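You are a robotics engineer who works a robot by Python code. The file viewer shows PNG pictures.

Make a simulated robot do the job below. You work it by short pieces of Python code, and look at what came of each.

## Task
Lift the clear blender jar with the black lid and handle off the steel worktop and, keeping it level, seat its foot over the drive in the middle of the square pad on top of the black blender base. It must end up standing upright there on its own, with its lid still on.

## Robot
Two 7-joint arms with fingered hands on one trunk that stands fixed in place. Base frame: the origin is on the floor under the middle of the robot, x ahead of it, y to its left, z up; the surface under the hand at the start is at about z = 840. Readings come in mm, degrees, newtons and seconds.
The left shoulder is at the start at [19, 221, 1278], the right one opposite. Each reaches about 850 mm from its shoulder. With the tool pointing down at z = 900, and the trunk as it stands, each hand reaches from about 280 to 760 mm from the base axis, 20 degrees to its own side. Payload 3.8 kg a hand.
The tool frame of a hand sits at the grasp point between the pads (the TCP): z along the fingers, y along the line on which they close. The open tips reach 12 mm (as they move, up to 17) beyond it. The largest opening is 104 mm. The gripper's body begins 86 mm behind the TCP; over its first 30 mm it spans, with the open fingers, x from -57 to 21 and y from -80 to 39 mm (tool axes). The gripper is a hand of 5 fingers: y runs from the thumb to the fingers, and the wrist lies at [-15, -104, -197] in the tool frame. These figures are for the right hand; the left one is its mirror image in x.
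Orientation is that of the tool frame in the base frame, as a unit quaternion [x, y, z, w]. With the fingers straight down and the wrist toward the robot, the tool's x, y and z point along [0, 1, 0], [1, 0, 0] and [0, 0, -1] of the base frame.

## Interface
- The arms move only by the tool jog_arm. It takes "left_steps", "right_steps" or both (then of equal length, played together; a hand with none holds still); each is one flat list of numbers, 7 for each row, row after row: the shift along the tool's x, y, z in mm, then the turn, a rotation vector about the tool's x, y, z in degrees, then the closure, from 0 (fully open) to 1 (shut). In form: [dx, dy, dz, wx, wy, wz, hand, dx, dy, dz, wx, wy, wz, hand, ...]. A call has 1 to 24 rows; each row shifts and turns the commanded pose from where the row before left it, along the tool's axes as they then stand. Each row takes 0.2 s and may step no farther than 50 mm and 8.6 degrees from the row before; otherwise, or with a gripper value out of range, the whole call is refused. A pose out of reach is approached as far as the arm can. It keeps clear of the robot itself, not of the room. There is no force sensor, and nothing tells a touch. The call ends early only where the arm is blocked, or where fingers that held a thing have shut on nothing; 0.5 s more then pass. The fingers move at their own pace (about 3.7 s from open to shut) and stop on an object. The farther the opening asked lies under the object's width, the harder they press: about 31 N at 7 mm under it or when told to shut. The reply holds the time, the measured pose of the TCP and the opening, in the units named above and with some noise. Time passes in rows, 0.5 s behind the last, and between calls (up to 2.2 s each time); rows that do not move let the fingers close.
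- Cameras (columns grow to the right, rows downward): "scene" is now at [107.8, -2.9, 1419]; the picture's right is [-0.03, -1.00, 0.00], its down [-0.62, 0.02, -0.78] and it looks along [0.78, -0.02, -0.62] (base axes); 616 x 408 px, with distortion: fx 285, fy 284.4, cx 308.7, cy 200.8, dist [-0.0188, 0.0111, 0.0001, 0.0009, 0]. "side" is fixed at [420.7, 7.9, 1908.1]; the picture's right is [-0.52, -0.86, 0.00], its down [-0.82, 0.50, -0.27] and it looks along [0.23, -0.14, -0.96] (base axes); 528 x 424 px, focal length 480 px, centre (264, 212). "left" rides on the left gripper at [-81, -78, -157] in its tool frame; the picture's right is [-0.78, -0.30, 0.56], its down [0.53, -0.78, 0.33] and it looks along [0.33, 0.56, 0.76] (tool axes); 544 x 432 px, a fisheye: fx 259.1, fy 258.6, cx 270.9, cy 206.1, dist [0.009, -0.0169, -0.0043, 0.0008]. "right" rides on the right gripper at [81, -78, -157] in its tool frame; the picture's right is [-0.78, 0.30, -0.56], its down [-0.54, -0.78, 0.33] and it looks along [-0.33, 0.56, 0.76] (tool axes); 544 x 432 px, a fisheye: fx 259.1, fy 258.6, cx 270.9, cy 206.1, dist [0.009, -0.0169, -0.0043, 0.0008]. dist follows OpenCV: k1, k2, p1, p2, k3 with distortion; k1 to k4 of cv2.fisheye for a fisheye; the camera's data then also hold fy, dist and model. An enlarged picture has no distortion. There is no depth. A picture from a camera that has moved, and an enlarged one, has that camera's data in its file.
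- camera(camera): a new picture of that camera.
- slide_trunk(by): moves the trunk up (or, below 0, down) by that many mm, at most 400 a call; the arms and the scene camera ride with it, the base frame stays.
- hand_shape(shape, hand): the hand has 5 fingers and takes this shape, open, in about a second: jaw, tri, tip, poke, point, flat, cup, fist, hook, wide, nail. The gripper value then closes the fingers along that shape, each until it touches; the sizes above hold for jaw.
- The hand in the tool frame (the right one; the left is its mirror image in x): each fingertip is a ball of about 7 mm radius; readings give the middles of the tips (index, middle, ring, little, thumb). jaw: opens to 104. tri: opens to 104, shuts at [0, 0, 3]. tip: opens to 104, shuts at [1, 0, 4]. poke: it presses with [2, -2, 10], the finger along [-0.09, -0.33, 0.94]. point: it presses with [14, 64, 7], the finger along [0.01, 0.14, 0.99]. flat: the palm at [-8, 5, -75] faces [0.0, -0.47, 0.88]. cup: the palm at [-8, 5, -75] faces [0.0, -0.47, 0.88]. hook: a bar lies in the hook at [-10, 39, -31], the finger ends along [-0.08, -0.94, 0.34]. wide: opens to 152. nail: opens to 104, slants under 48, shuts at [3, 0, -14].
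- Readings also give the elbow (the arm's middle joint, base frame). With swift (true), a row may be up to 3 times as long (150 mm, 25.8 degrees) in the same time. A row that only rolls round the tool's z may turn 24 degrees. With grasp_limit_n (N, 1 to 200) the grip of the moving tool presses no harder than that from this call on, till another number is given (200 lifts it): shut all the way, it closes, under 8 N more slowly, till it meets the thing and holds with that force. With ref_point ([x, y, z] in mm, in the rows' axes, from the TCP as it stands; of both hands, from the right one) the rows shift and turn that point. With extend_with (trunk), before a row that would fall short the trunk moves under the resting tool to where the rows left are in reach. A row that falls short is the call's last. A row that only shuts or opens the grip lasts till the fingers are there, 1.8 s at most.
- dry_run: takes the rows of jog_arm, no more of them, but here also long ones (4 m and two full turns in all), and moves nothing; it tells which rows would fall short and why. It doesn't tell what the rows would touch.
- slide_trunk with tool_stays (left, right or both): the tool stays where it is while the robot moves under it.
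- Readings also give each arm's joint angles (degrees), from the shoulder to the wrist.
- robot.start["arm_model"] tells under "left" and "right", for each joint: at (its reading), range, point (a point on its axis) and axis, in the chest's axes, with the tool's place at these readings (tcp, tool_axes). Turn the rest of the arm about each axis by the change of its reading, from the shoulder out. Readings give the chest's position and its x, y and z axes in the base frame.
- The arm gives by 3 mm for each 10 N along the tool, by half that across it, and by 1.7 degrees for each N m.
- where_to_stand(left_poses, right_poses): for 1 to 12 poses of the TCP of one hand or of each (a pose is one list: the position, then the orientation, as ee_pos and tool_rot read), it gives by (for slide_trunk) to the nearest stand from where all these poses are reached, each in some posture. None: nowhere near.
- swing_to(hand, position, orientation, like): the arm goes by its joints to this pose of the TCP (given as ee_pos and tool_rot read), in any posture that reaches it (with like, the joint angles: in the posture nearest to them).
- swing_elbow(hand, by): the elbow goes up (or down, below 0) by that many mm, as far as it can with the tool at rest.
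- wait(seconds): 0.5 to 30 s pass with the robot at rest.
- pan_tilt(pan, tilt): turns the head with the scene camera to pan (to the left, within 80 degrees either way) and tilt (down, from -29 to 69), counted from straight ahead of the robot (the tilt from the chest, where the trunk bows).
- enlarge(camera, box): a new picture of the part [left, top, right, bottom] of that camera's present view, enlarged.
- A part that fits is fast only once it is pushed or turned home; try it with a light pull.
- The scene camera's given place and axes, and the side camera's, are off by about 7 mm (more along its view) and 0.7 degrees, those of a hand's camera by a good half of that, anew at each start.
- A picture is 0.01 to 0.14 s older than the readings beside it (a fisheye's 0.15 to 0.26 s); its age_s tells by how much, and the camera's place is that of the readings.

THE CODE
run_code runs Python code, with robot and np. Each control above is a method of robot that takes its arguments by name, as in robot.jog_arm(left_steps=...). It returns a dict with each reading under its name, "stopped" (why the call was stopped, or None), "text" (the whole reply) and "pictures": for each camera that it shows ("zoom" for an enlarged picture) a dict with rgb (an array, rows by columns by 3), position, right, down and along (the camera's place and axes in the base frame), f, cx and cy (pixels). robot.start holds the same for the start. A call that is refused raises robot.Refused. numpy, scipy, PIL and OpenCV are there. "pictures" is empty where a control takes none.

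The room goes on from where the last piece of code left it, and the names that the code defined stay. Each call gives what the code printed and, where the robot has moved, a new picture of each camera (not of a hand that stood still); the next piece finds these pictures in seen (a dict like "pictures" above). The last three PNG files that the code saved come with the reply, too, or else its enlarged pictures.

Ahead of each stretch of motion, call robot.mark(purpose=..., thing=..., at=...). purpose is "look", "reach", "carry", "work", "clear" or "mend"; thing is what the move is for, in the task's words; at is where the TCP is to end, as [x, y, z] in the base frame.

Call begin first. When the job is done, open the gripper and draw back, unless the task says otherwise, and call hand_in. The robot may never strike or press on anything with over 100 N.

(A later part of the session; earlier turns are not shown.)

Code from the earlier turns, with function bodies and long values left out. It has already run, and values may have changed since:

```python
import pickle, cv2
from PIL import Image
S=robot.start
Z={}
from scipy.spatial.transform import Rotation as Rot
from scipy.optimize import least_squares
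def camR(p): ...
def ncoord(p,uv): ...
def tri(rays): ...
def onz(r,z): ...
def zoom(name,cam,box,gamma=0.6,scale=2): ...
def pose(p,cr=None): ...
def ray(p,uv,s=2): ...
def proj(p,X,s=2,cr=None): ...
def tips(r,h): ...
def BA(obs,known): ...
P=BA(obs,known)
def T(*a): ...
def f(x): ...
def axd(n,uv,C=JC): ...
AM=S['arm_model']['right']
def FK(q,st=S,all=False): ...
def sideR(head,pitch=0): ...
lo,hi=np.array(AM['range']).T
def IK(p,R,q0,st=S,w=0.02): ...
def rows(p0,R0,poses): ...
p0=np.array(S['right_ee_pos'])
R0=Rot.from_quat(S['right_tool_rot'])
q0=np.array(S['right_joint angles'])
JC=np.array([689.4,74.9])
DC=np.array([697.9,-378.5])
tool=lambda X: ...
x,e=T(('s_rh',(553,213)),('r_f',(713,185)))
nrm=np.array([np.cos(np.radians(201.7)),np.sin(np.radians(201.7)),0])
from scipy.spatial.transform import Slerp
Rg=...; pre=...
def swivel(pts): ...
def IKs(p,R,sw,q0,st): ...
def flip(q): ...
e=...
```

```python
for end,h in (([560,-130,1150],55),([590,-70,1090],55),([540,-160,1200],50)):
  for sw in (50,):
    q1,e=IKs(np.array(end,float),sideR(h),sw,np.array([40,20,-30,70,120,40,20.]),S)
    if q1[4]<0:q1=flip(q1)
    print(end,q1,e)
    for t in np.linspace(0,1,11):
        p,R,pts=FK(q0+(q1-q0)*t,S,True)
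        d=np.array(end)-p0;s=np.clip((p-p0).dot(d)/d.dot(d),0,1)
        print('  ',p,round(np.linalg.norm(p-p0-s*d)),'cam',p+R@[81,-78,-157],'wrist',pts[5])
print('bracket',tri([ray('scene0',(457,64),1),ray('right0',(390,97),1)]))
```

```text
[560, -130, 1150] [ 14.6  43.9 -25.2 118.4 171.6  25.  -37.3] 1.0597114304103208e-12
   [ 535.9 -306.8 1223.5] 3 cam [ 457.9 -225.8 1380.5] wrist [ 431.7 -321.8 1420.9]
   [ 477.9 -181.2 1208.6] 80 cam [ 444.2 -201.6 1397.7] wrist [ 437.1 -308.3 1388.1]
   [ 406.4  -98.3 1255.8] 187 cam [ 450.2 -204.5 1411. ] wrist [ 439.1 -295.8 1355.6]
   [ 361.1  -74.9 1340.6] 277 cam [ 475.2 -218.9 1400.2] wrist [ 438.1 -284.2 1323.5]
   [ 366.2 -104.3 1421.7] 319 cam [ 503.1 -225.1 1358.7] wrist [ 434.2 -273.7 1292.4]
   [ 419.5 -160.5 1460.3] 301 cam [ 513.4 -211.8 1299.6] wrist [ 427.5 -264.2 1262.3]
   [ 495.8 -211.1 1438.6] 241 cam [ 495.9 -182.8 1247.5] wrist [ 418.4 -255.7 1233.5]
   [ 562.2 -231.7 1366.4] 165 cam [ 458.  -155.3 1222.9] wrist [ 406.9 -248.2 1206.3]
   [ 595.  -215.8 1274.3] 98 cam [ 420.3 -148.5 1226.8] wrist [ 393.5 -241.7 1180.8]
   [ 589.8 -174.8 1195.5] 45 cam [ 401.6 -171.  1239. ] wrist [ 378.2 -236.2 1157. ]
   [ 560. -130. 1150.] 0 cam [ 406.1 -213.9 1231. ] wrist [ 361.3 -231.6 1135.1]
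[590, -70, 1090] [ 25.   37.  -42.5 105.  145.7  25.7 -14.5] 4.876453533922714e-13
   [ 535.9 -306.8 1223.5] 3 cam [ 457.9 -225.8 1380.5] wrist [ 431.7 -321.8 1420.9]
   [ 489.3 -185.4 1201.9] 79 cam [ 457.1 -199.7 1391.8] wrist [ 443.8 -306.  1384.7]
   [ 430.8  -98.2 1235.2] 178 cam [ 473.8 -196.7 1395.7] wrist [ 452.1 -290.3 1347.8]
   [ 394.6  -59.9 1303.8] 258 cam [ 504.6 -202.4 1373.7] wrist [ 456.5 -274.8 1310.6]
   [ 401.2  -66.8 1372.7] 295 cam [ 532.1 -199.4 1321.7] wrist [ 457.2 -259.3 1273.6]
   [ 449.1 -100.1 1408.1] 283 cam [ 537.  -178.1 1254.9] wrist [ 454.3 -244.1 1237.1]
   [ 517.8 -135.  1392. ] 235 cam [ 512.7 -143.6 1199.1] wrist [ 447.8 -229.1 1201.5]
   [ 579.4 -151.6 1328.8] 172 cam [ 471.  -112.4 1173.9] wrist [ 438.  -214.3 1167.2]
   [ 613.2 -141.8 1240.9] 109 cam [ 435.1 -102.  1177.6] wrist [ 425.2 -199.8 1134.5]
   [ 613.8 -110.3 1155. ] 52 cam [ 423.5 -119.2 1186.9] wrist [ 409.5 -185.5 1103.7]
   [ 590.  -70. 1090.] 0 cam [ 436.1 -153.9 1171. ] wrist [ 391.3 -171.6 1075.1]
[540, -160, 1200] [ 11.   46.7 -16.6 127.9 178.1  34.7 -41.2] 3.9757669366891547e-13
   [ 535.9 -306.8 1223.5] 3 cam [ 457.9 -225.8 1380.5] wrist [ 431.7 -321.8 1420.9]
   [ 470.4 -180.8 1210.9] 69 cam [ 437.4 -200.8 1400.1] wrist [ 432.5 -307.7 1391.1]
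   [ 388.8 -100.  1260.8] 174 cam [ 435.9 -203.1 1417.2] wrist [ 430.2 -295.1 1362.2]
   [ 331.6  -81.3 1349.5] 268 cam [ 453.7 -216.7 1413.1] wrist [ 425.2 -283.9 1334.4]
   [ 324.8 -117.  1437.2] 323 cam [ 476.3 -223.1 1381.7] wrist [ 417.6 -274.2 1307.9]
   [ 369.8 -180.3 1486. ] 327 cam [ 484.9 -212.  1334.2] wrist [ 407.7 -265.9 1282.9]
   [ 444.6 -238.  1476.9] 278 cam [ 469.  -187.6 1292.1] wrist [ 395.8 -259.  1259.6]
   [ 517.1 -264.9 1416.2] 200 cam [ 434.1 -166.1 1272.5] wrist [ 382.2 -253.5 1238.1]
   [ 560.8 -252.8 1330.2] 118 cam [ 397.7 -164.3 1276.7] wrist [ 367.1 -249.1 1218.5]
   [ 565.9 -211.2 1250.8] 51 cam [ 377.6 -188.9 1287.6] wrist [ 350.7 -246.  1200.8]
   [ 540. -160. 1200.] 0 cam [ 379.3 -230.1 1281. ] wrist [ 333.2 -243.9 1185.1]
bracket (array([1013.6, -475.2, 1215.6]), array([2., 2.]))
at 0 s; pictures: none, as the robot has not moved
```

```python
for h0 in (55,65):
  for dz in (30,60,100):
    up=np.array([0,0,dz]);Rg=sideR(h0);h1=h0-66;Rp=sideR(h1)
    G=np.r_[JC,938];Pd=np.r_[DC,1059]
    W=[(G-Rg.apply([0,0,110]),Rg),(G,Rg),(G+[0,0,40],Rg),(np.array([610,-100,1060]),sideR(h0-20)),(np.array([600,-270,1100]),sideR(h0-47)),(Pd+[0,0,40],Rp),(Pd,Rp),(Pd-Rp.apply([0,0,110]),Rp)]
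    print(h0,dz,robot.dry_run(right_steps=rows(p0,R0,[(p+up,R,0) for p,R in W]))['text'].split('\n')[0])
    st=dict(S);st['chest position']=np.array(S['chest position'])-up
    for p,R in [W[i] for i in (1,3,4,5,6)]:
        o=[]
        for sw in (70,90,105):
            q,e=IKs(np.array(p),R,sw,np.array([40,20,-30,70,90,40,20.]),st)
            if abs(q[6])<90:q=flip(q)
            o.append(q[3:])
        print('    ',*o)
```

```text
55 30 right hand would fall short: row 4, 5, 6, 7, 8 (row 4: the arm would meet the robot's body; short by 188.0 mm and 18.0 degrees; another posture of the arm reaches the last pose; with extend_with the robot looks for a place from which the rows are in reach)
     [  39.4  -73.   -33.8 -131.1] [  39.4  -57.5  -39.5 -126.6] [  39.4  -46.6  -43.3 -122.2]
     [ 103.7  -36.6  -61.  -174. ] [ 103.7  -29.   -69.1 -160.3] [ 103.7  -22.3  -73.9 -149.7]
     [ 110.1  -30.8  -80.  -179.3] [ 110.1  -19.7  -86.6 -165.2] [ 110.1  -10.6  -89.7 -154. ]
     [  74.4  -27.2  -78.7 -176. ] [  74.4  -12.5  -82.5 -165.2] [  74.4   -1.2  -83.6 -156.6]
     [  69.4  -30.3  -76.9 -171.4] [  69.4  -15.3  -81.1 -161.3] [  69.4   -3.8  -82.4 -153.3]
55 60 right hand would fall short: row 3, 4, 5, 6, 7, 8 (row 3: the arm would meet the robot's body; short by 8.0 mm and 0.0 degrees; another posture of the arm reaches the last pose; with extend_with the robot looks for a place from which the rows are in reach)
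     [  49.4  -63.2  -33.8 -141.8] [  49.4  -50.5  -40.4 -134.7] [  49.4  -41.2  -44.7 -128.6]
     [ 107.   -32.2  -62.  -177.9] [ 107.   -25.2  -69.3 -163.3] [ 107.   -19.   -73.6 -152.1]
     [112.8 -27.3 -81.1 177.4] [ 112.8  -16.5  -87.  -168. ] [ 112.8   -7.6  -89.4 -156.4]
     [  77.4  -24.9  -79.8 -179.3] [  77.4  -10.4  -83.3 -167.9] [  77.4    0.8  -84.1 -159.1]
     [  73.3  -28.   -78.2 -174.9] [  73.3  -13.2  -82.2 -164.2] [  73.3   -1.9  -83.3 -155.8]
55 100 right hand would fall short: row 2, 3, 4, 5, 6, 7, 8 (row 2: the arm would meet the robot's body; short by 18.0 mm and 0.0 degrees; another posture of the arm reaches the last pose; with extend_with the robot looks for a place from which the rows are in reach)
     [  59.   -52.4  -34.3 -153.1] [  59.   -42.8  -41.2 -142.9] [  59.   -35.2  -45.6 -135. ]
     [110.7 -26.2 -63.4 177.2] [ 110.7  -19.8  -69.5 -167.2] [ 110.7  -14.2  -72.9 -155.4]
     [115.5 -22.5 -82.5 173.1] [ 115.5  -11.8  -87.3 -171.6] [ 115.5   -3.2  -88.8 -159.7]
     [ 80.3 -21.7 -81.1 176.6] [  80.3   -7.4  -84.1 -171.6] [  80.3    3.6  -84.4 -162.4]
     [  77.4  -24.9  -79.8 -179.3] [  77.4  -10.4  -83.3 -167.9] [  77.4    0.8  -84.1 -159.1]
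65 30 right hand would fall short: row 5, 6, 7, 8 (row 5: the arm would meet the robot's body; short by 156.0 mm and 24.0 degrees; another posture of the arm reaches the last pose; with extend_with the robot looks for a place from which the rows are in reach)
     [  33.9 -102.6  -26.5 -104. ] [  33.9  -82.8  -31.9 -104.5] [  33.9  -69.9  -35.9 -102.8]
     [ 103.6  -38.9  -45.2 -172.6] [ 103.6  -35.5  -54.2 -157.1] [ 103.6  -31.4  -60.4 -146.1]
     [ 112.5  -31.4  -65.  -179.4] [ 112.5  -24.4  -72.4 -164.5] [ 112.5  -18.2  -76.7 -153.1]
     [  80.6  -28.3  -67.3 -176.5] [  80.6  -16.6  -72.  -164.5] [  80.6   -7.5  -73.9 -155.1]
     [  75.9  -32.6  -65.8 -171.6] [  75.9  -20.4  -71.  -160.5] [  75.9  -10.8  -73.3 -151.7]
65 60 every row is in reach
     [  45.4  -89.   -23.7 -118.1] [  45.4  -72.6  -30.8 -115.6] [  45.4  -61.8  -35.9 -111.8]
     [ 106.9  -33.   -46.1 -177.4] [ 106.9  -30.8  -54.2 -160.6] [ 106.9  -27.5  -59.7 -148.7]
     [115.2 -26.9 -66.1 177. ] [ 115.2  -20.3  -72.5 -167.4] [ 115.2  -14.5  -76.1 -155.5]
     [ 83.5 -25.1 -68.4 180. ] [  83.5  -13.7  -72.6 -167.4] [  83.5   -4.8  -74.1 -157.7]
     [  79.6  -29.4  -67.  -175.3] [  79.6  -17.6  -71.8 -163.5] [  79.6   -8.3  -73.8 -154.3]
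65 100 every row is in reach
     [  55.6  -72.3  -21.7 -134.8] [  55.6  -61.5  -29.8 -126.8] [  55.6  -53.6  -35.4 -120.2]
     [110.6 -25.1 -47.5 176.6] [ 110.6  -24.1  -54.  -165.1] [ 110.6  -21.8  -58.6 -152.2]
     [118.  -20.7 -67.7 172.4] [ 118.   -14.5  -72.6 -171.2] [ 118.    -9.2  -75.1 -158.8]
     [ 86.3 -20.8 -69.7 175.6] [  86.3   -9.7  -73.1 -171.3] [  86.3   -1.1  -74.1 -161.2]
     [ 83.5 -25.1 -68.4 180. ] [  83.5  -13.7  -72.6 -167.4] [  83.5   -4.8  -74.1 -157.7]
at 0 s; pictures: scene, side
```

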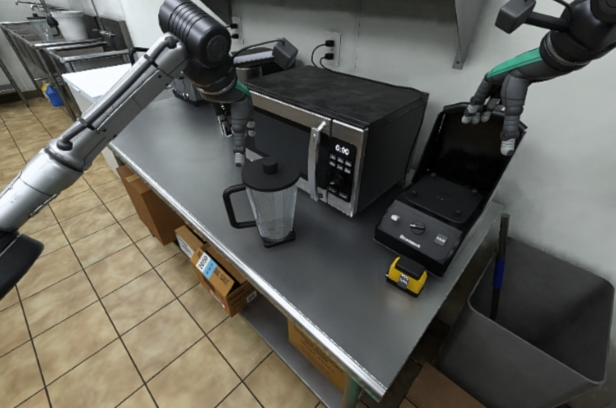

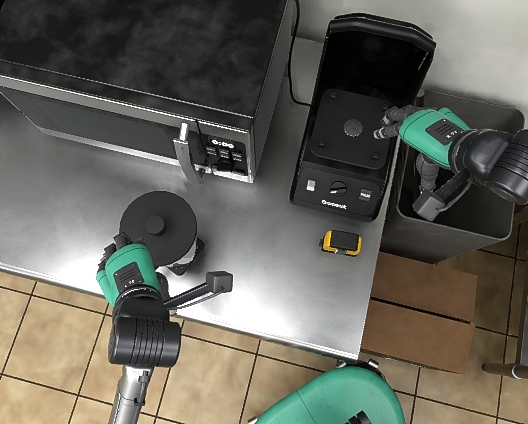

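```python
robot.mark(purpose="reach",thing="clear blender jar",at=[689,75,938])
r=robot.slide_trunk(by=-60,tool_stays='left');print(r['text'])
r=robot.hand_shape(shape='wide',hand='right');print(r['text'])
last=r
```

```text
clock: 1.7
left_ee_pos: [587.1, 104.3, 1175.2]
left_tool_rot: [0.707, 0.707, 0.001, 0.0]
left_grip_width: 103.6
left_shape: jaw
left_fingertips: [[-6.4, 57.9, 3.0], [10.3, 58.9, 4.6], [27.9, 59.2, 0.2], [43.5, 56.7, -18.9], [0.2, -58.7, 2.2]]
left_joint angles: [82.1, 23.2, -45.4, 87.8, 43.7, -102.7, 40.9]
left_elbow: [306.8, 317.3, 1177.4]
right_ee_pos: [535.0, -306.9, 1164.5]
right_tool_rot: [0.707, 0.708, 0.0, 0.0]
right_grip_width: 103.4
right_shape: jaw
right_fingertips: [[6.1, 57.2, 2.5], [-11.3, 58.8, 3.6], [-29.1, 59.7, -0.2], [-42.6, 57.0, -19.3], [-0.4, -59.4, 2.1]]
right_joint angles: [79.2, 62.1, -46.6, 102.2, -112.3, 89.7, -148.7]
right_elbow: [188.4, -466.1, 1195.4]
trunk travel left (down, up): [-289.0, 167.0]
chest position: [-8.8, -0.5, 1218.6]
chest axes: [[0.9972, 0.0, -0.0751], [0.0, 1.0, 0.0], [0.0751, 0.0, 0.9972]]
head pan, tilt: [-1.7, 36.6]
clock: 2.6
left_ee_pos: [588.5, 104.4, 1175.9]
left_tool_rot: [0.707, 0.707, 0.001, 0.0]
left_grip_width: 103.6
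left_shape: jaw
left_fingertips: [[-6.4, 57.9, 3.0], [10.3, 58.9, 4.6], [27.9, 59.2, 0.2], [43.5, 56.7, -18.9], [0.2, -58.7, 2.2]]
left_joint angles: [82.0, 23.2, -45.4, 87.8, 43.7, -102.6, 40.9]
left_elbow: [306.2, 316.3, 1175.0]
right_ee_pos: [533.8, -306.4, 1162.6]
right_tool_rot: [0.707, 0.708, 0.0, 0.0]
right_grip_width: 150.8
right_shape: wide
right_fingertips: [[6.3, 82.4, -13.5], [-10.8, 82.0, -12.2], [-28.3, 81.8, -14.8], [-44.1, 71.1, -31.3], [0.8, -84.0, -15.4]]
right_joint angles: [79.1, 62.1, -46.6, 102.2, -112.3, 89.7, -148.7]
right_elbow: [188.4, -466.1, 1195.4]
trunk travel left (down, up): [-289.0, 167.0]
chest position: [-8.5, -0.6, 1218.6]
chest axes: [[0.9972, 0.0, -0.0753], [0.0, 1.0, 0.0001], [0.0753, -0.0001, 0.9972]]
head pan, tilt: [-1.7, 36.6]
at 3 s; pictures: scene, right, side
```

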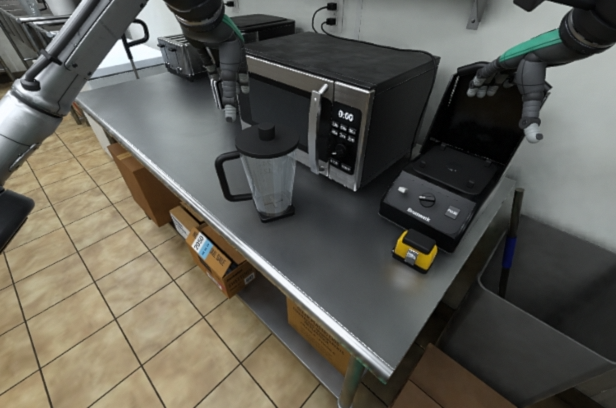

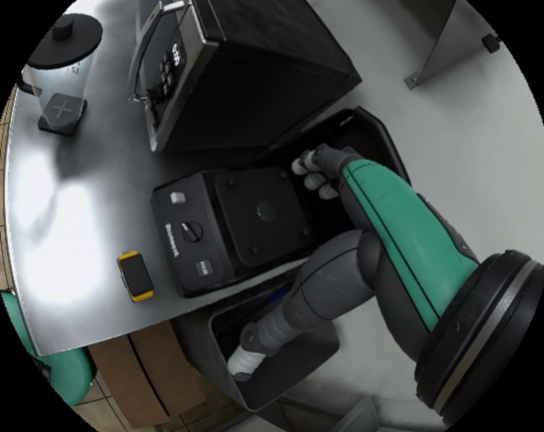

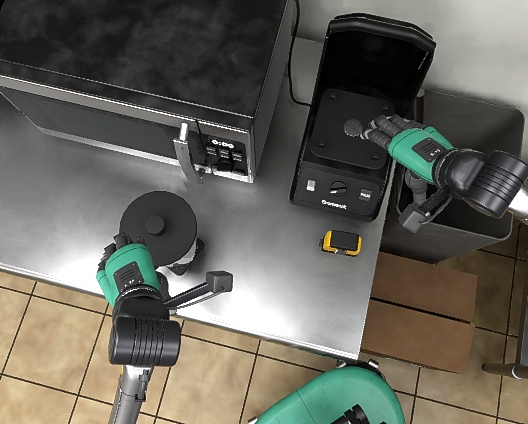

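```python
def bez(C,t):
    C=[np.array(c,float) for c in C]
    while len(C)>1: C=[a*(1-t)+b*t for a,b in zip(C[:-1],C[1:])]
    return C[0]
ease=lambda t:(1-np.cos(np.pi*np.clip(t,0,1)))/2
uvz=lambda X:np.stack([(X[...,0]-X[...,1])/2**.5,(X[...,0]+X[...,1])/2**.5,X[...,2]],-1)
BOX={'mw':([612,411,840],[1000,950,1143]),'mwh':([568,515,880],[616,546,1116]),'mwk':([592,440,930],[616,490,1000]),'tape':([495,145,840],[560,240,910]),'base':([585,125,840],[875,327,978]),'table':([290,100,800],[1000,1500,840])}
def boxd(X,b):
    U=uvz(X);return np.linalg.norm(np.maximum(0,np.maximum(np.array(b[0])-U,U-np.array(b[1]))),axis=-1)
HP=np.array([[6,84,-13,9],[-28,84,-15,9],[-11,84,-35,10],[-46,72,-31,10],[-46,45,-70,12],[0,-84,-15,10],[-45,-20,-100,15],[-15,-60,-140,45],[-15,-104,-197,50],[81,-78,-157,30]],float)
def clear(poses,HP=HP):
    out={}
    for k,b in BOX.items(): out[k]=round(min((boxd(p+R.apply(HP[:,:3]),b)-HP[:,3]).min() for p,R,g in poses))
    return out
H0=63.;Rg=sideR(H0)
G=np.r_[JC,938]-Rg.apply([0,1,2])
pc=np.array(last['right_ee_pos']);Rc=Rot.from_quat(last['right_tool_rot'])
pre=G-Rg.apply([0,0,75])
sl=Slerp([0,1],Rot.concatenate([Rc,Rg]))
N=20
app=[]
for i in range(1,N+1):
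    t=ease(i/N)
    app.append((bez([pc,pc+[20,90,-50],pre-Rg.apply([0,0,90])+[0,0,25],pre],t),Rot.from_euler('z',6*np.sin(np.pi*t),degrees=True)*sl(t),0))
st=rows(pc,Rc,app);a=np.array(st).reshape(-1,7)
print(np.linalg.norm(a[:,:3],axis=1).max(),np.linalg.norm(a[:,3:6],axis=1).max(),clear(app+[(G,Rg,0)]))
q=np.array(last['right_joint angles'])
for p,R,g in app:
    q,e=IK(p,R,q,last);pts=FK(q,last,True)[2];print(p,q,round(swivel(pts)),round(e,1))
Rp=sideR(H0-66);Pd=np.r_[DC,1059]
print(robot.dry_run(right_steps=rows(pc,Rc,app+[(G,Rg,0),(np.array([610,-100,1060]),sideR(H0-20),0),(np.array([600,-270,1100]),sideR(H0-47),0),(Pd,Rp,0)]))['text'])
```

```text
36.19804333579388 7.328528420235125 {'mw': 28, 'mwh': 33, 'mwk': 22, 'tape': 20, 'base': 9, 'table': 33}
[ 534.2 -304.7 1161.7] [  78.6   62.2  -46.5  102.6 -112.1   89.1 -148.2] 66 0.0
[ 535.3 -299.7 1158.8] [  77.7   62.5  -46.1  103.  -111.5   87.6 -147.1] 66 0.0
[ 537.4 -291.2 1153.6] [  76.1   62.8  -45.6  103.6 -110.6   85.2 -145.5] 66 0.0
[ 540.5 -279.3 1145.7] [  73.9   63.2  -45.   104.3 -109.5   81.7 -143.2] 67 0.0
[ 544.9 -263.8 1134.9] [  71.    63.6  -44.4  105.2 -108.5   77.  -140.4] 67 0.0
[ 550.6 -245.  1121. ] [  67.4   63.6  -44.   106.  -108.    71.2 -137.2] 68 0.0
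[ 557.7 -223.2 1103.9] [  63.4   63.1  -43.9  106.5 -108.1   64.4 -133.6] 69 0.0
[ 566.1 -198.9 1084.4] [  59.    61.8  -44.   106.6 -109.3   57.  -129.6] 69 0.0
[ 575.6 -172.9 1063. ] [  54.6   59.5  -44.4  106.  -111.8   49.3 -125.1] 69 0.0
[ 585.9 -146.1 1040.9] [  50.1   56.   -44.7  104.5 -115.7   41.7 -120.3] 67 0.0
[ 596.5 -119.5 1019.3] [  45.6   51.2  -44.5  102.  -120.9   34.6 -115.2] 65 0.0
[607.1 -94.1 999.3] [  40.9   45.2  -43.2   98.6 -127.1   28.4 -110.4] 60 0.0
[617.2 -70.6 981.8] [  36.5   38.2  -40.8   94.6 -133.2   22.9 -107. ] 53 0.0
[626.5 -49.8 967.4] [  32.9   31.   -38.1   90.1 -138.    17.9 -105.4] 46 0.0
[634.6 -32.2 956.3] [  30.4   24.5  -35.7   85.4 -141.    13.  -105. ] 39 0.0
[641.4 -17.8 948.4] [  29.1   19.1  -34.1   81.  -142.6    8.2 -105.3] 34 0.0
[646.7  -6.9 943.2] [  28.6   15.1  -33.2   77.2 -143.2    4.  -105.5] 30 0.0
[650.5   0.7 940.1] [  28.6   12.4  -32.8   74.2 -143.3    0.8 -105.6] 27 0.0
[652.8   5.3 938.5] [  28.7   10.8  -32.6   72.3 -143.3   -1.3 -105.6] 26 0.0
[653.6   6.7 938. ] [  28.7   10.3  -32.6   71.7 -143.3   -2.1 -105.6] 25 0.0
every row is in reach
right fingertips at the last pose, as now bent (base frame): [[680.0, -460.0, 1065.0], [682.0, -460.0, 1048.0], [679.0, -460.0, 1031.0], [662.0, -449.0, 1015.0], [688.0, -295.0, 1060.0]]
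at 3 s; pictures: scene, side
```

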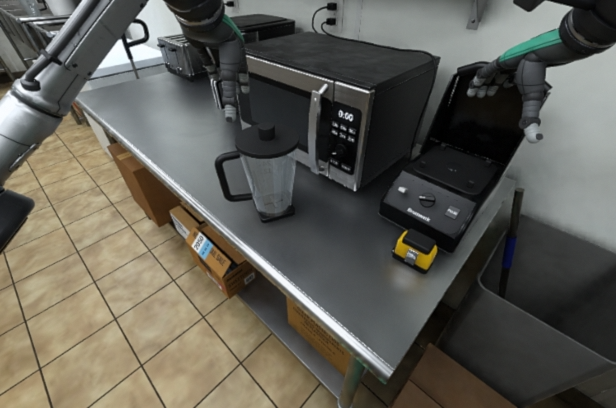

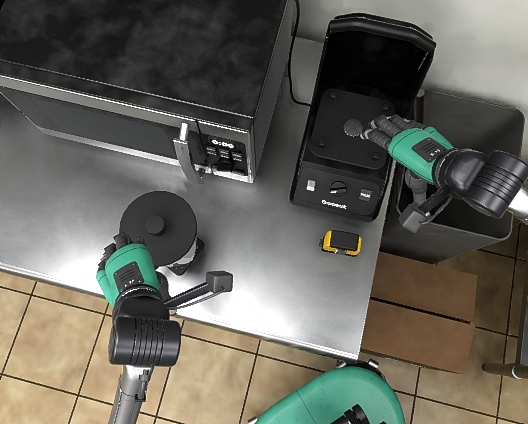

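```python
pre=G-Rg.apply([0,6,75])
N=22
for yaw in (8,14):
  app=[]
  for i in range(1,N+1):
    t=ease(i/N);tr_=ease(i/(N-3))
    app.append((bez([pc,pc+[5,110,-30],pre-Rg.apply([0,30,85])+[0,0,45],pre],t),Rot.from_euler('z',yaw*np.sin(np.pi*i/N)**2,degrees=True)*sl(tr_),0))
  st=rows(pc,Rc,app);a=np.array(st).reshape(-1,7)
  print(np.linalg.norm(a[:,:3],axis=1).max(),np.linalg.norm(a[:,3:6],axis=1).max(),clear(app+[(G,Rg,0)]))
  print('jar',min((np.linalg.norm((p+R.apply(HP[:,:3]))[:,:2]-JC,axis=1)-HP[:,3]).min() for p,R,g in app))
  LH=np.r_[tips(last,'left'),[[509,24,1332]]]
  print('left',min(np.linalg.norm((p+R.apply(HP[:,:3]))[:,None]-LH[None],axis=2).min() for p,R,g in app))
  q=np.array(last['right_joint angles'])
  for p,R,g in app[1::2]:
    q,e=IK(p,R,q,last);pts=FK(q,last,True)[2];print(p,q,round(swivel(pts)),round(e,1))
  print(robot.dry_run(right_steps=rows(pc,Rc,app[1::2]+[(G,Rg,0),(G+[0,0,40],Rg,0),(np.array([610,-100,1060]),sideR(H0-20),0),(np.array([600,-270,1100]),sideR(H0-47),0),(Pd,Rp,0)]))['text'])
```

```text
32.750103866431225 7.59776832590192 {'mw': 50, 'mwh': 33, 'mwk': 38, 'tape': 25, 'base': 25, 'table': 33}
jar 109.44407963254218
left 234.97791599879008
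[ 534.2 -299.7 1160.6] [  77.7   62.6  -45.9  103.1 -111.1   87.7 -147.2] 66 0.0
[ 535.7 -279.6 1153.3] [  74.1   64.   -44.2  104.8 -107.9   81.8 -143.3] 67 0.0
[ 539.8 -247.  1137.5] [  67.6   65.8  -42.3  107.4 -104.4   71.2 -137.3] 68 0.0
[ 547.8 -204.2 1111.2] [  58.9   66.3  -41.6  109.8 -103.4   56.2 -129.5] 71 0.0
[ 560.4 -155.4 1075.7] [  49.    62.7  -41.9  110.2 -108.2   39.8 -119.9] 71 0.0
[ 577.3 -106.4 1035.9] [  38.2   52.4  -39.9  106.5 -120.2   26.6 -109.7] 64 0.0
[596.8 -63.  998.7] [  29.1   37.1  -35.5   98.7 -130.9   17.3 -106.2] 49 0.0
[616.4 -29.4 969.5] [  26.    24.3  -33.8   88.7 -135.1    8.  -107.4] 37 0.0
[633.1  -6.8 950.6] [  26.3   16.1  -33.4   79.8 -136.7    1.1 -108.9] 30 0.0
[644.3   5.6 940.9] [  27.1   11.4  -32.3   74.7 -138.2   -1.  -110.6] 26 0.0
[648.2   9.5 938. ] [  27.4    9.8  -31.8   73.  -138.8   -1.5 -111.3] 24 0.0
every row is in reach
right fingertips at the last pose, as now bent (base frame): [[680.0, -461.0, 1065.0], [682.0, -461.0, 1048.0], [679.0, -461.0, 1031.0], [662.0, -450.0, 1015.0], [688.0, -295.0, 1060.0]]
32.750103866431225 7.546047167522626 {'mw': 48, 'mwh': 33, 'mwk': 37, 'tape': 17, 'base': 22, 'table': 33}
jar 109.44407963254218
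left 238.52612953023257
[ 534.2 -299.7 1160.6] [  77.7   62.7  -45.9  103.  -110.8   87.5 -147.7] 66 0.0
[ 535.7 -279.6 1153.3] [  73.9   64.1  -43.9  104.2 -106.8   81.3 -145.4] 66 0.0
[ 539.8 -247.  1137.5] [  67.4   65.5  -41.9  105.8 -101.6   70.7 -142.1] 68 0.0
[ 547.8 -204.2 1111.2] [  58.8   65.1  -40.8  106.7  -97.6   56.6 -138.2] 69 0.0
[ 560.4 -155.4 1075.7] [  49.6   61.1  -41.   105.8  -96.8   41.1 -133.9] 69 0.0
[ 577.3 -106.4 1035.9] [  41.6   52.7  -42.2  102.  -100.1   26.4 -129.3] 65 0.0
[596.8 -63.  998.7] [  35.2   41.1  -42.1   95.1 -106.    14.3 -125.6] 57 0.0
[616.4 -29.4 969.5] [  31.    29.2  -40.5   86.6 -109.5    5.  -126.2] 46 0.0
[633.1  -6.8 950.6] [  30.    20.3  -39.6   78.9 -111.1   -1.8 -128.2] 38 0.0
[644.3   5.6 940.9] [  28.7   13.5  -35.5   74.5 -113.4   -2.5 -132.2] 30 0.0
[648.2   9.5 938. ] [  28.3   11.1  -33.8   73.  -114.3   -2.6 -133.9] 26 0.0
every row is in reach
right fingertips at the last pose, as now bent (base frame): [[680.0, -461.0, 1065.0], [682.0, -461.0, 1048.0], [679.0, -461.0, 1031.0], [663.0, -450.0, 1015.0], [688.0, -295.0, 1060.0]]
at 3 s; pictures: scene, side
```

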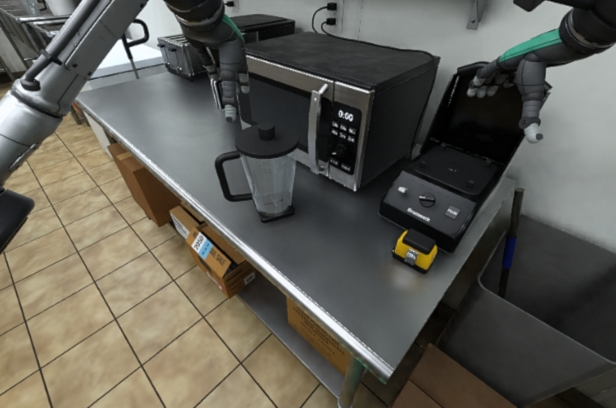

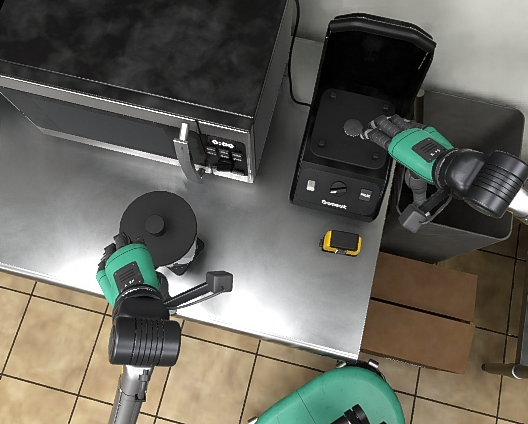

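```python
app=[]
for i in range(1,N+1):
    t=ease(i/N);tr_=ease(i/(N-3))
    app.append((bez([pc,pc+[5,110,-20],pre-Rg.apply([0,30,80])+[0,0,80],pre],t),Rot.from_euler('z',13*np.sin(np.pi*i/N)**2,degrees=True)*sl(tr_),0))
c=clear(app);print(c)
txt=robot.dry_run(right_steps=rows(pc,Rc,app[1::2]+[(G,Rg,0),(G+[0,0,40],Rg,0),(np.array([610,-100,1060]),sideR(H0-20),0),(np.array([600,-270,1100]),sideR(H0-47),0),(Pd,Rp,0)]))['text'];print(txt)
if min(c.values())>=28 and txt.startswith('every'):
    r=robot.jog_arm(right_steps=rows(pc,Rc,app));print(r['text']);last=r
    print(pre,(Rg.inv()*Rot.from_quat(r['right_tool_rot'])).as_rotvec(degrees=True))
```

```text
{'mw': 48, 'mwh': 40, 'mwk': 38, 'tape': 24, 'base': 29, 'table': 33}
every row is in reach
right fingertips at the last pose, as now bent (base frame): [[680.0, -461.0, 1065.0], [682.0, -461.0, 1048.0], [679.0, -461.0, 1031.0], [662.0, -450.0, 1015.0], [688.0, -295.0, 1060.0]]
at 3 s; pictures: scene, side
```

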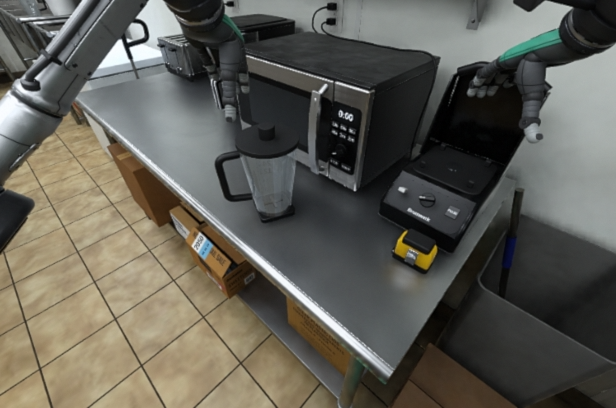

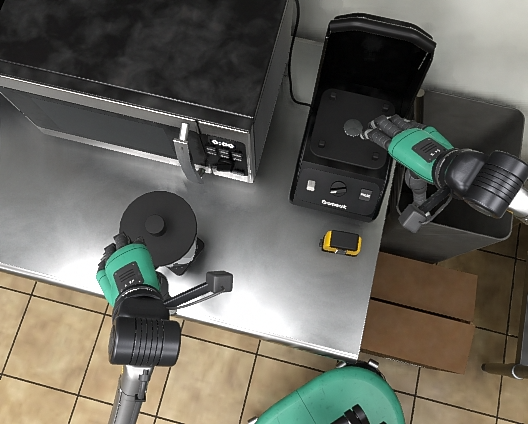

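```python
r=robot.jog_arm(right_steps=rows(pc,Rc,app));print(r['text']);last=r
print(pre,(Rg.inv()*Rot.from_quat(r['right_tool_rot'])).as_rotvec(degrees=True))
```

```text
clock: 7.5
left_ee_pos: [588.4, 104.5, 1175.7]
left_tool_rot: [0.707, 0.707, 0.001, 0.0]
left_grip_width: 103.6
left_shape: jaw
left_fingertips: [[-6.4, 57.9, 3.0], [10.3, 58.9, 4.6], [27.9, 59.2, 0.2], [43.5, 56.7, -18.9], [0.2, -58.7, 2.2]]
left_joint angles: [82.0, 23.2, -45.4, 87.8, 43.7, -102.6, 40.9]
left_elbow: [306.2, 316.3, 1175.0]
right_ee_pos: [650.5, 9.4, 939.4]
right_tool_rot: [0.601, 0.37, 0.603, -0.371]
right_grip_width: 151.5
right_shape: wide
right_fingertips: [[6.1, 83.4, -13.9], [-10.8, 83.6, -12.1], [-28.2, 83.7, -17.8], [-46.7, 77.6, -37.9], [-0.8, -82.5, -15.3]]
right_joint angles: [27.9, 10.7, -32.6, 73.1, -133.4, -1.9, -115.5]
right_elbow: [172.1, -259.1, 957.4]
right joints allow a turn about the tool's z of: [130.0, -50.0]
trunk travel left (down, up): [-289.0, 167.0]
chest position: [-8.6, -0.5, 1218.6]
chest axes: [[0.9972, 0.0, -0.0752], [0.0, 1.0, 0.0], [0.0752, 0.0, 0.9972]]
head pan, tilt: [-1.7, 36.6]
[648.2   9.5 938. ] [ 0.2  0.2 -0. ]
at 7 s; pictures: scene, right, side
```

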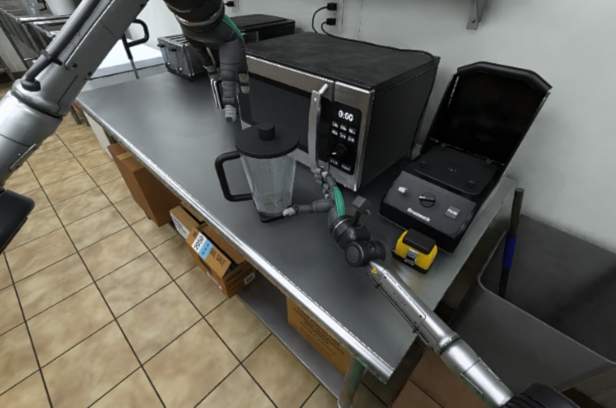

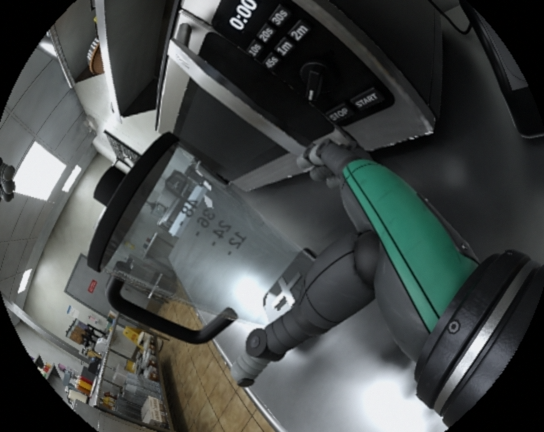

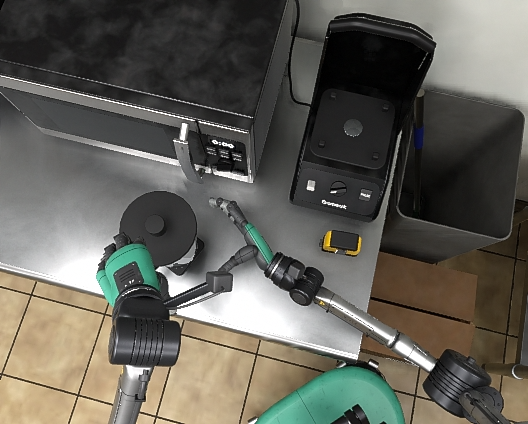

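```python
cmd=(pre.copy(),Rg)
# jar model: origin at the middle of the foot's underside, x toward the handle
def circ(r,z,n=48): a=np.linspace(0,2*np.pi,n+1);return np.c_[r*np.cos(a),r*np.sin(a),np.full(n+1,z)]
def rsq(h,r,z):
    o=[]
    for k,(sx,sy) in enumerate([(1,1),(-1,1),(-1,-1),(1,-1)]):
        for a in np.radians(np.linspace(90*k,90*k+90,6)): o.append([sx*(h-r)+r*np.cos(a),sy*(h-r)+r*np.sin(a),z])
    return np.array(o+[o[0]])
JM=[circ(70.3,212.5),circ(70.3,200.5),circ(17.5,240),rsq(46.8,11,0),rsq(46.8,11,13.5),np.array([[62,0,184],[100,0,184],[110,0,174],[110,0,82],[100,0,72],[53,0,72.]])]
def dens(L,n=6): return np.concatenate([np.linspace(a,b,n) for a,b in zip(L[:-1],L[1:])])
def overlay(name,curves,pts=(),gamma=0.6):
    p=Z[name];im=(255*(p['rgb']/255.)**gamma).astype(np.uint8);im=cv2.resize(im,None,fx=2,fy=2,interpolation=cv2.INTER_CUBIC)
    for L in curves: cv2.polylines(im,[np.round((proj(p,dens(L))-.5)*8).astype(np.int32)],False,(255,0,0),1,cv2.LINE_AA,3)
    for X in pts: cv2.circle(im,tuple(int(v) for v in proj(p,X)[0]),3,(255,255,0),-1)
    Image.fromarray(im).save(name+'.png')
J0=(np.r_[JC,839.5],Rot.from_euler('z',111.6,degrees=True))
jarc=lambda J:[J[0]+J[1].apply(L) for L in JM]
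zoom('a','side',[110,170,300,310]);overlay('a',jarc(J0),tips(last,'right'))
zoom('b','right',[80,120,350,390]);overlay('b',jarc(J0),tips(last,'right'))
zoom('c','left',[265,130,480,330]);overlay('c',jarc(J0),tips(last,'right'))
```

```text
at 7 s; pictures: a.png, b.png, c.png
```

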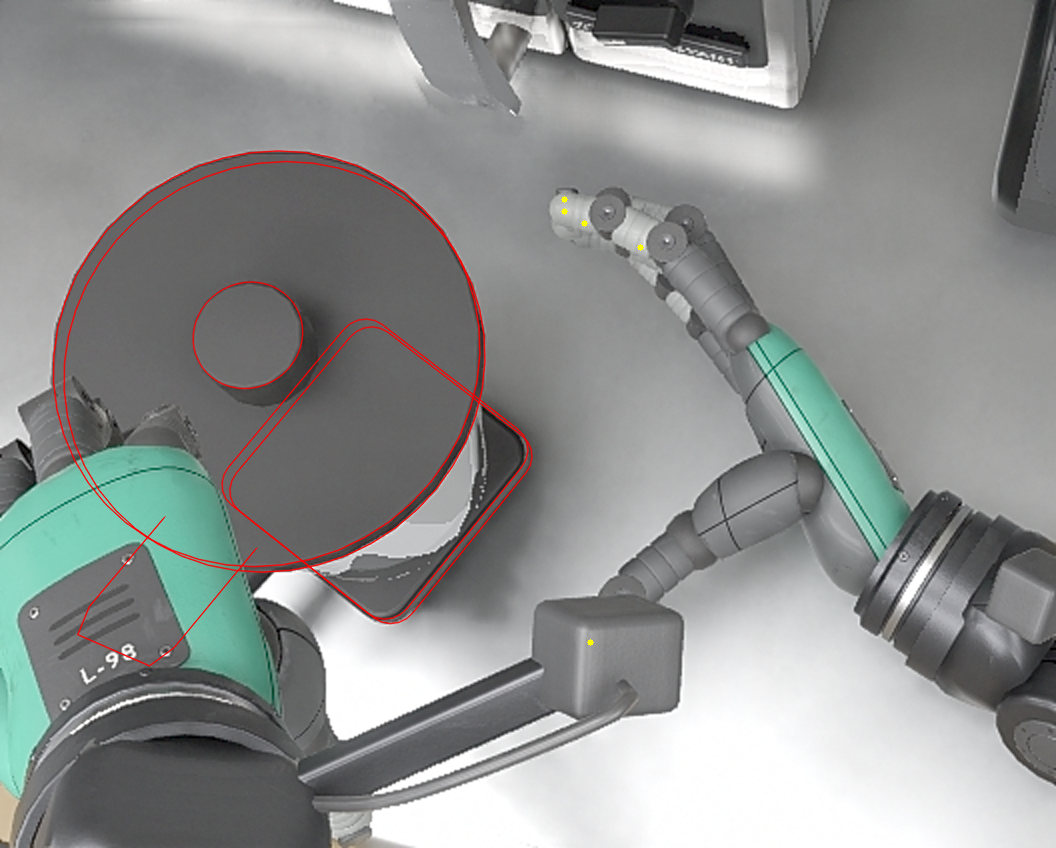

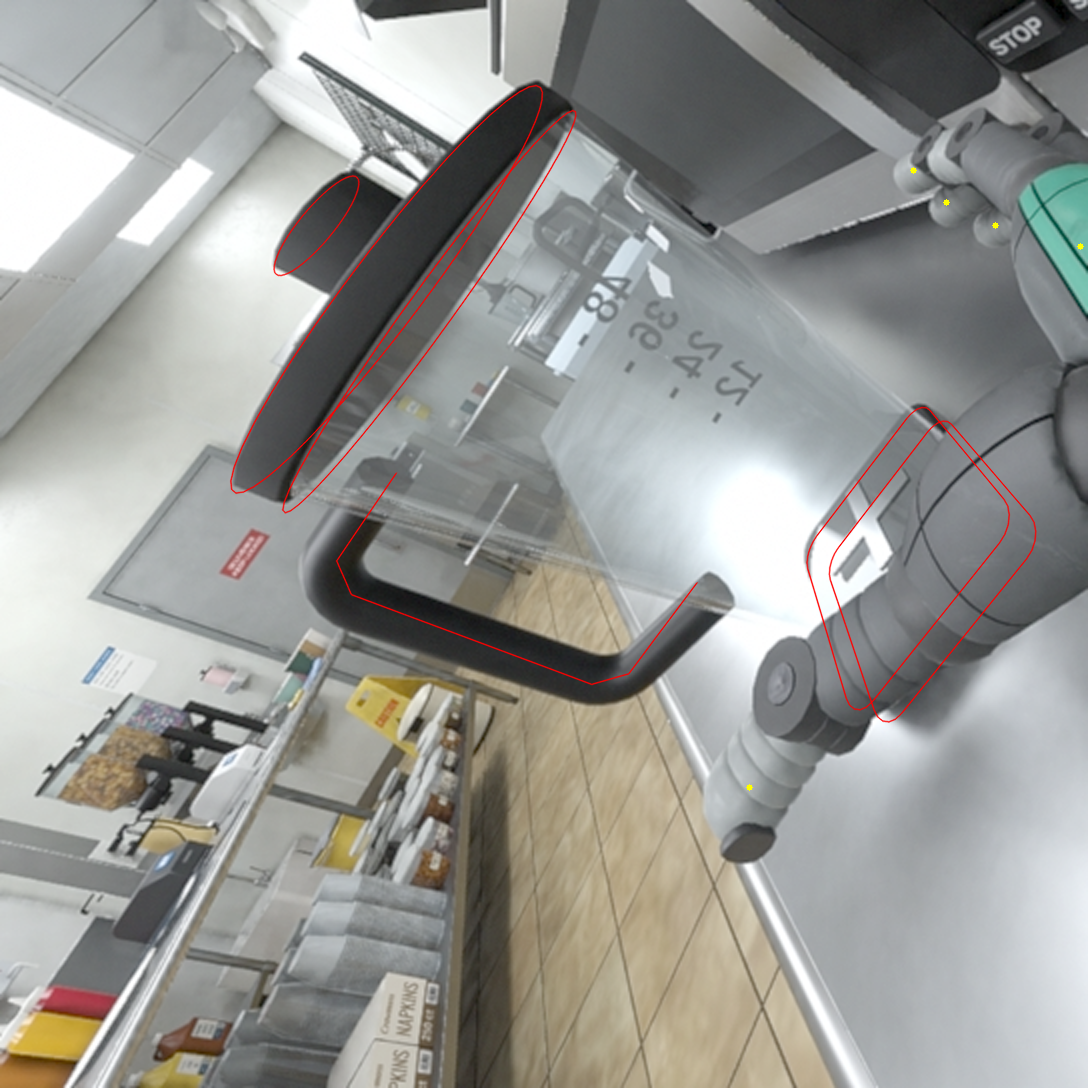

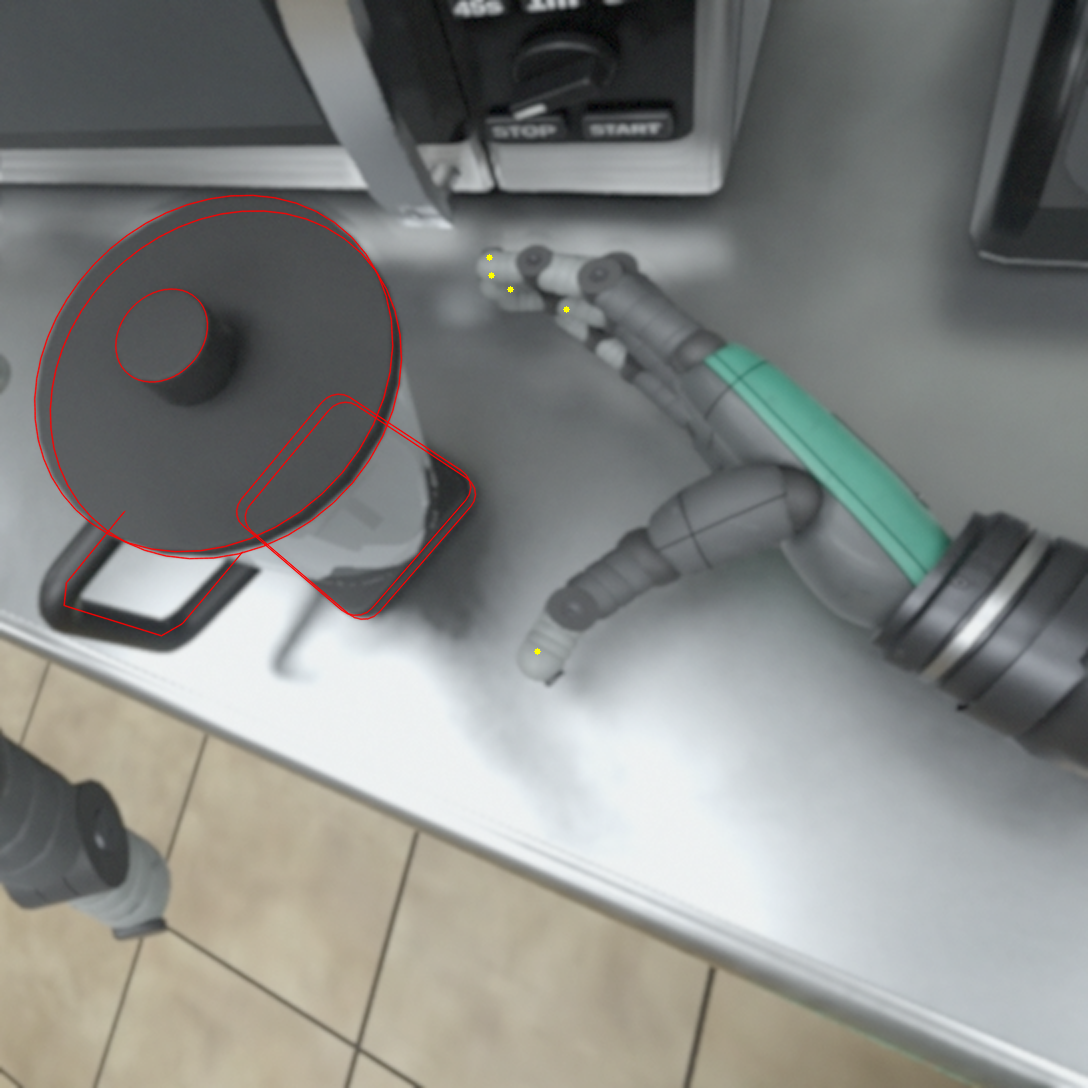

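```python
pm=np.array(last['right_ee_pos']);Rm=Rot.from_quat(last['right_tool_rot'])
tool=lambda X:Rm.inv().apply(X-pm)
for nm,o in {'idx dip':[('a',(607,213)),('c',(536,258))],'idx pip':[('a',(666,241)),('c',(598,272))],'idx mcp':[('a',(745,330)),('c',(701,349))],'th ip':[('c',(573,604)),('b',(781,684))],'th x':[('a',(727,515)),('c',(692,530))],'th mcp':[('a',(688,536)),('c',(643,555))]}.items():
    x,e=T(*o);print(nm,tool(x),e)
for nm,uv,z in [('thenar',(690,484),940),('thenar',(725,468),940),('thenar',(660,508),940),('palm',(682,385),945),('palm',(700,425),945),('palm',(730,462),940),('little mcp',(690,425),900),('little pip',(630,370),895)]:
    print(nm,tool(onz(ray('c',uv),z)))
def carry_path(Gp,Rg,Pd,H1,N=24,lift0=35,over=45):
    out=[]
    a=Gp+[0,0,lift0];b=Pd+[0,0,over]
    for i in range(1,N+1):
        t=ease(i/N)*.7+.3*i/N
        p=bez([a,a+[-95,-110,0],b+[-190,175,0],b],t)
        p[2]=a[2]+(b[2]-a[2])*np.sin(np.pi/2*min(1,t/0.62))
        out.append((p,Rot.from_euler('z',(H1-H0)*(ease(t)*.5+.5*t*t),degrees=True)*Rg,1))
    return out
q=np.array(last['right_joint angles'])
seq=[(pre+(G-pre)*t,Rg,0) for t in np.linspace(.2,1,5)]+[(G+[0,0,z],Rg,0) for z in (10,20,35)]+carry_path(G,Rg,Pd,H0-66)
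for p,R,g in seq:
    q,e=IK(p,R,q,last);pts=FK(q,last,True)[2];print(p,q,round(swivel(pts)),round(e,1))
print(robot.dry_run(right_steps=rows(*cmd,[seq[4],seq[7]]+seq[9::2]+[(Pd,Rp,1)]))['text'])
```

```text
idx dip [ 15.9  74.  -31. ] [0.6 0.6]
idx pip [ 20.1  60.5 -52. ] [0.1 0.1]
idx mcp [ 12.4  26.1 -79.2] [0.7 0.7]
th ip [  7.5 -66.  -29.2] [0.2 0.2]
th x [ 14.1 -42.  -67.9] [0.1 0.1]
th mcp [ -7.1 -45.5 -52.5] [0.3 0.3]
thenar [  0.8 -21.8 -70.1]
thenar [  0.9 -16.7 -81. ]
thenar [  0.8 -30.2 -60. ]
palm [  5.8  15.  -72.7]
palm [  5.8  -1.3 -75.8]
palm [  0.9 -14.6 -82.8]
little mcp [-39.2  13.9 -75.4]
little pip [-44.2  43.1 -58.3]
[656.1  22.3 938. ] [  29.6    7.9  -32.7   69.7 -134.1   -2.3 -116.3] 23 0.0
[664.   35.1 938. ] [  31.7    5.8  -33.5   66.1 -134.3   -3.3 -116.4] 23 0.0
[671.8  47.9 938. ] [  34.1    3.9  -34.5   62.2 -134.4   -4.5 -116.2] 23 0.0
[679.7  60.8 938. ] [  36.7    1.9  -35.8   57.8 -134.4   -6.  -115.7] 23 0.0
[687.6  73.6 938. ] [  39.6   -0.1  -37.4   53.  -134.3   -7.9 -114.7] 24 0.0
[687.6  73.6 948. ] [  38.5   -0.7  -34.5   55.5 -135.    -5.3 -116.8] 21 0.0
[687.6  73.6 958. ] [  37.4   -1.6  -31.6   57.8 -136.    -2.8 -118.5] 18 0.0
[687.6  73.6 973. ] [  36.    -3.3  -27.5   60.9 -138.2    1.  -120.3] 13 0.0
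[683.2  68.4 978.1] [  34.1   -3.5  -25.4   64.1 -139.4    3.1 -121. ] 11 0.0
[677.1  61.2 985.2] [  31.7   -3.8  -22.8   68.3 -141.2    6.  -121.5] 8 0.0
[669.5  51.7 994.2] [  28.9   -4.4  -20.    73.3 -143.6    9.3 -121.6] 5 0.0
[ 660.5   40.  1004.8] [  25.9   -5.2  -17.2   78.8 -146.4   12.9 -121.4] 2 0.0
[ 650.4   26.1 1016.9] [  22.7   -6.3  -14.4   84.8 -149.5   16.6 -120.8] -1 0.0
[ 639.5    9.9 1029.9] [  19.6   -7.7  -11.7   90.9 -152.8   20.2 -120. ] -5 0.0
[ 628.2   -8.6 1043.5] [  16.5   -9.5   -9.2   97.  -156.4   23.6 -119.1] -8 0.0
[ 617.1  -29.1 1057.1] [  13.7  -11.6   -6.9  102.8 -160.1   26.7 -118.2] -11 0.0
[ 606.7  -51.6 1069.9] [  11.1  -14.2   -4.6  108.2 -164.    29.2 -117.7] -15 0.0
[ 597.6  -75.8 1081.4] [   8.9  -22.8    0.6  113.  -164.    32.3 -126.7] -25 0.0
[ 590.5 -101.4 1090.9] [   7.7  -23.     2.7  116.2 -164.    32.3 -126.8] -25 9.4
[ 585.9 -128.1 1098. ] [   6.9  -23.     5.1  118.4 -164.    31.5 -126.8] -25 18.9
[ 584.1 -155.4 1102.4] [   6.8  -23.     7.8  119.5 -164.    30.2 -126.9] -25 28.2
[ 585.5 -183.  1104. ] [   7.5  -23.    10.9  119.3 -164.    28.2 -127.2] -26 36.7
[ 590.2 -210.3 1104. ] [   9.1  -23.    14.3  117.9 -164.    26.  -127.7] -26 44.4
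[ 598.  -236.9 1104. ] [  11.7  -23.    17.9  115.5 -164.    23.6 -128.6] -27 51.5
[ 608.5 -262.4 1104. ] [  15.3  -23.    21.6  112.  -164.    21.1 -130.1] -28 57.4
[ 621.2 -286.3 1104. ] [  19.6  -23.    25.3  107.7 -164.    18.2 -132.1] -30 61.8
[ 635.4 -308.3 1104. ] [  24.5  -23.    29.2  102.5 -164.    15.  -134.7] -32 64.3
[ 650.2 -327.9 1104. ] [  29.8  -23.    33.1   96.9 -164.    11.6 -137.8] -35 64.8
[ 664.7 -344.9 1104. ] [  35.2  -23.    37.1   91.  -164.     7.9 -141.3] -38 63.4
[ 678.  -359.1 1104. ] [  40.6  -23.    41.1   85.3 -164.     4.4 -145. ] -42 60.2
[ 689.3 -370.4 1104. ] [  45.5  -23.    45.    80.2 -164.     1.2 -148.6] -46 56.0
[ 697.9 -378.5 1104. ] [  48.   -23.    44.7   74.7 -141.5   -7.7 -172. ] -47 47.9
right hand would fall short: row 7, 8, 9, 10, 11, 12, 13, 14, 15 (row 7: the arm would meet the robot's body; short by 28.0 mm and 4.0 degrees; another posture of the arm reaches the last pose; with extend_with the robot looks for a place from which the rows are in reach)
right fingertips at the last pose, as now bent (base frame): [[680.0, -462.0, 1065.0], [681.0, -462.0, 1048.0], [677.0, -462.0, 1031.0], [656.0, -455.0, 1013.0], [688.0, -296.0, 1059.0]]
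at 7 s; pictures: scene, side
```

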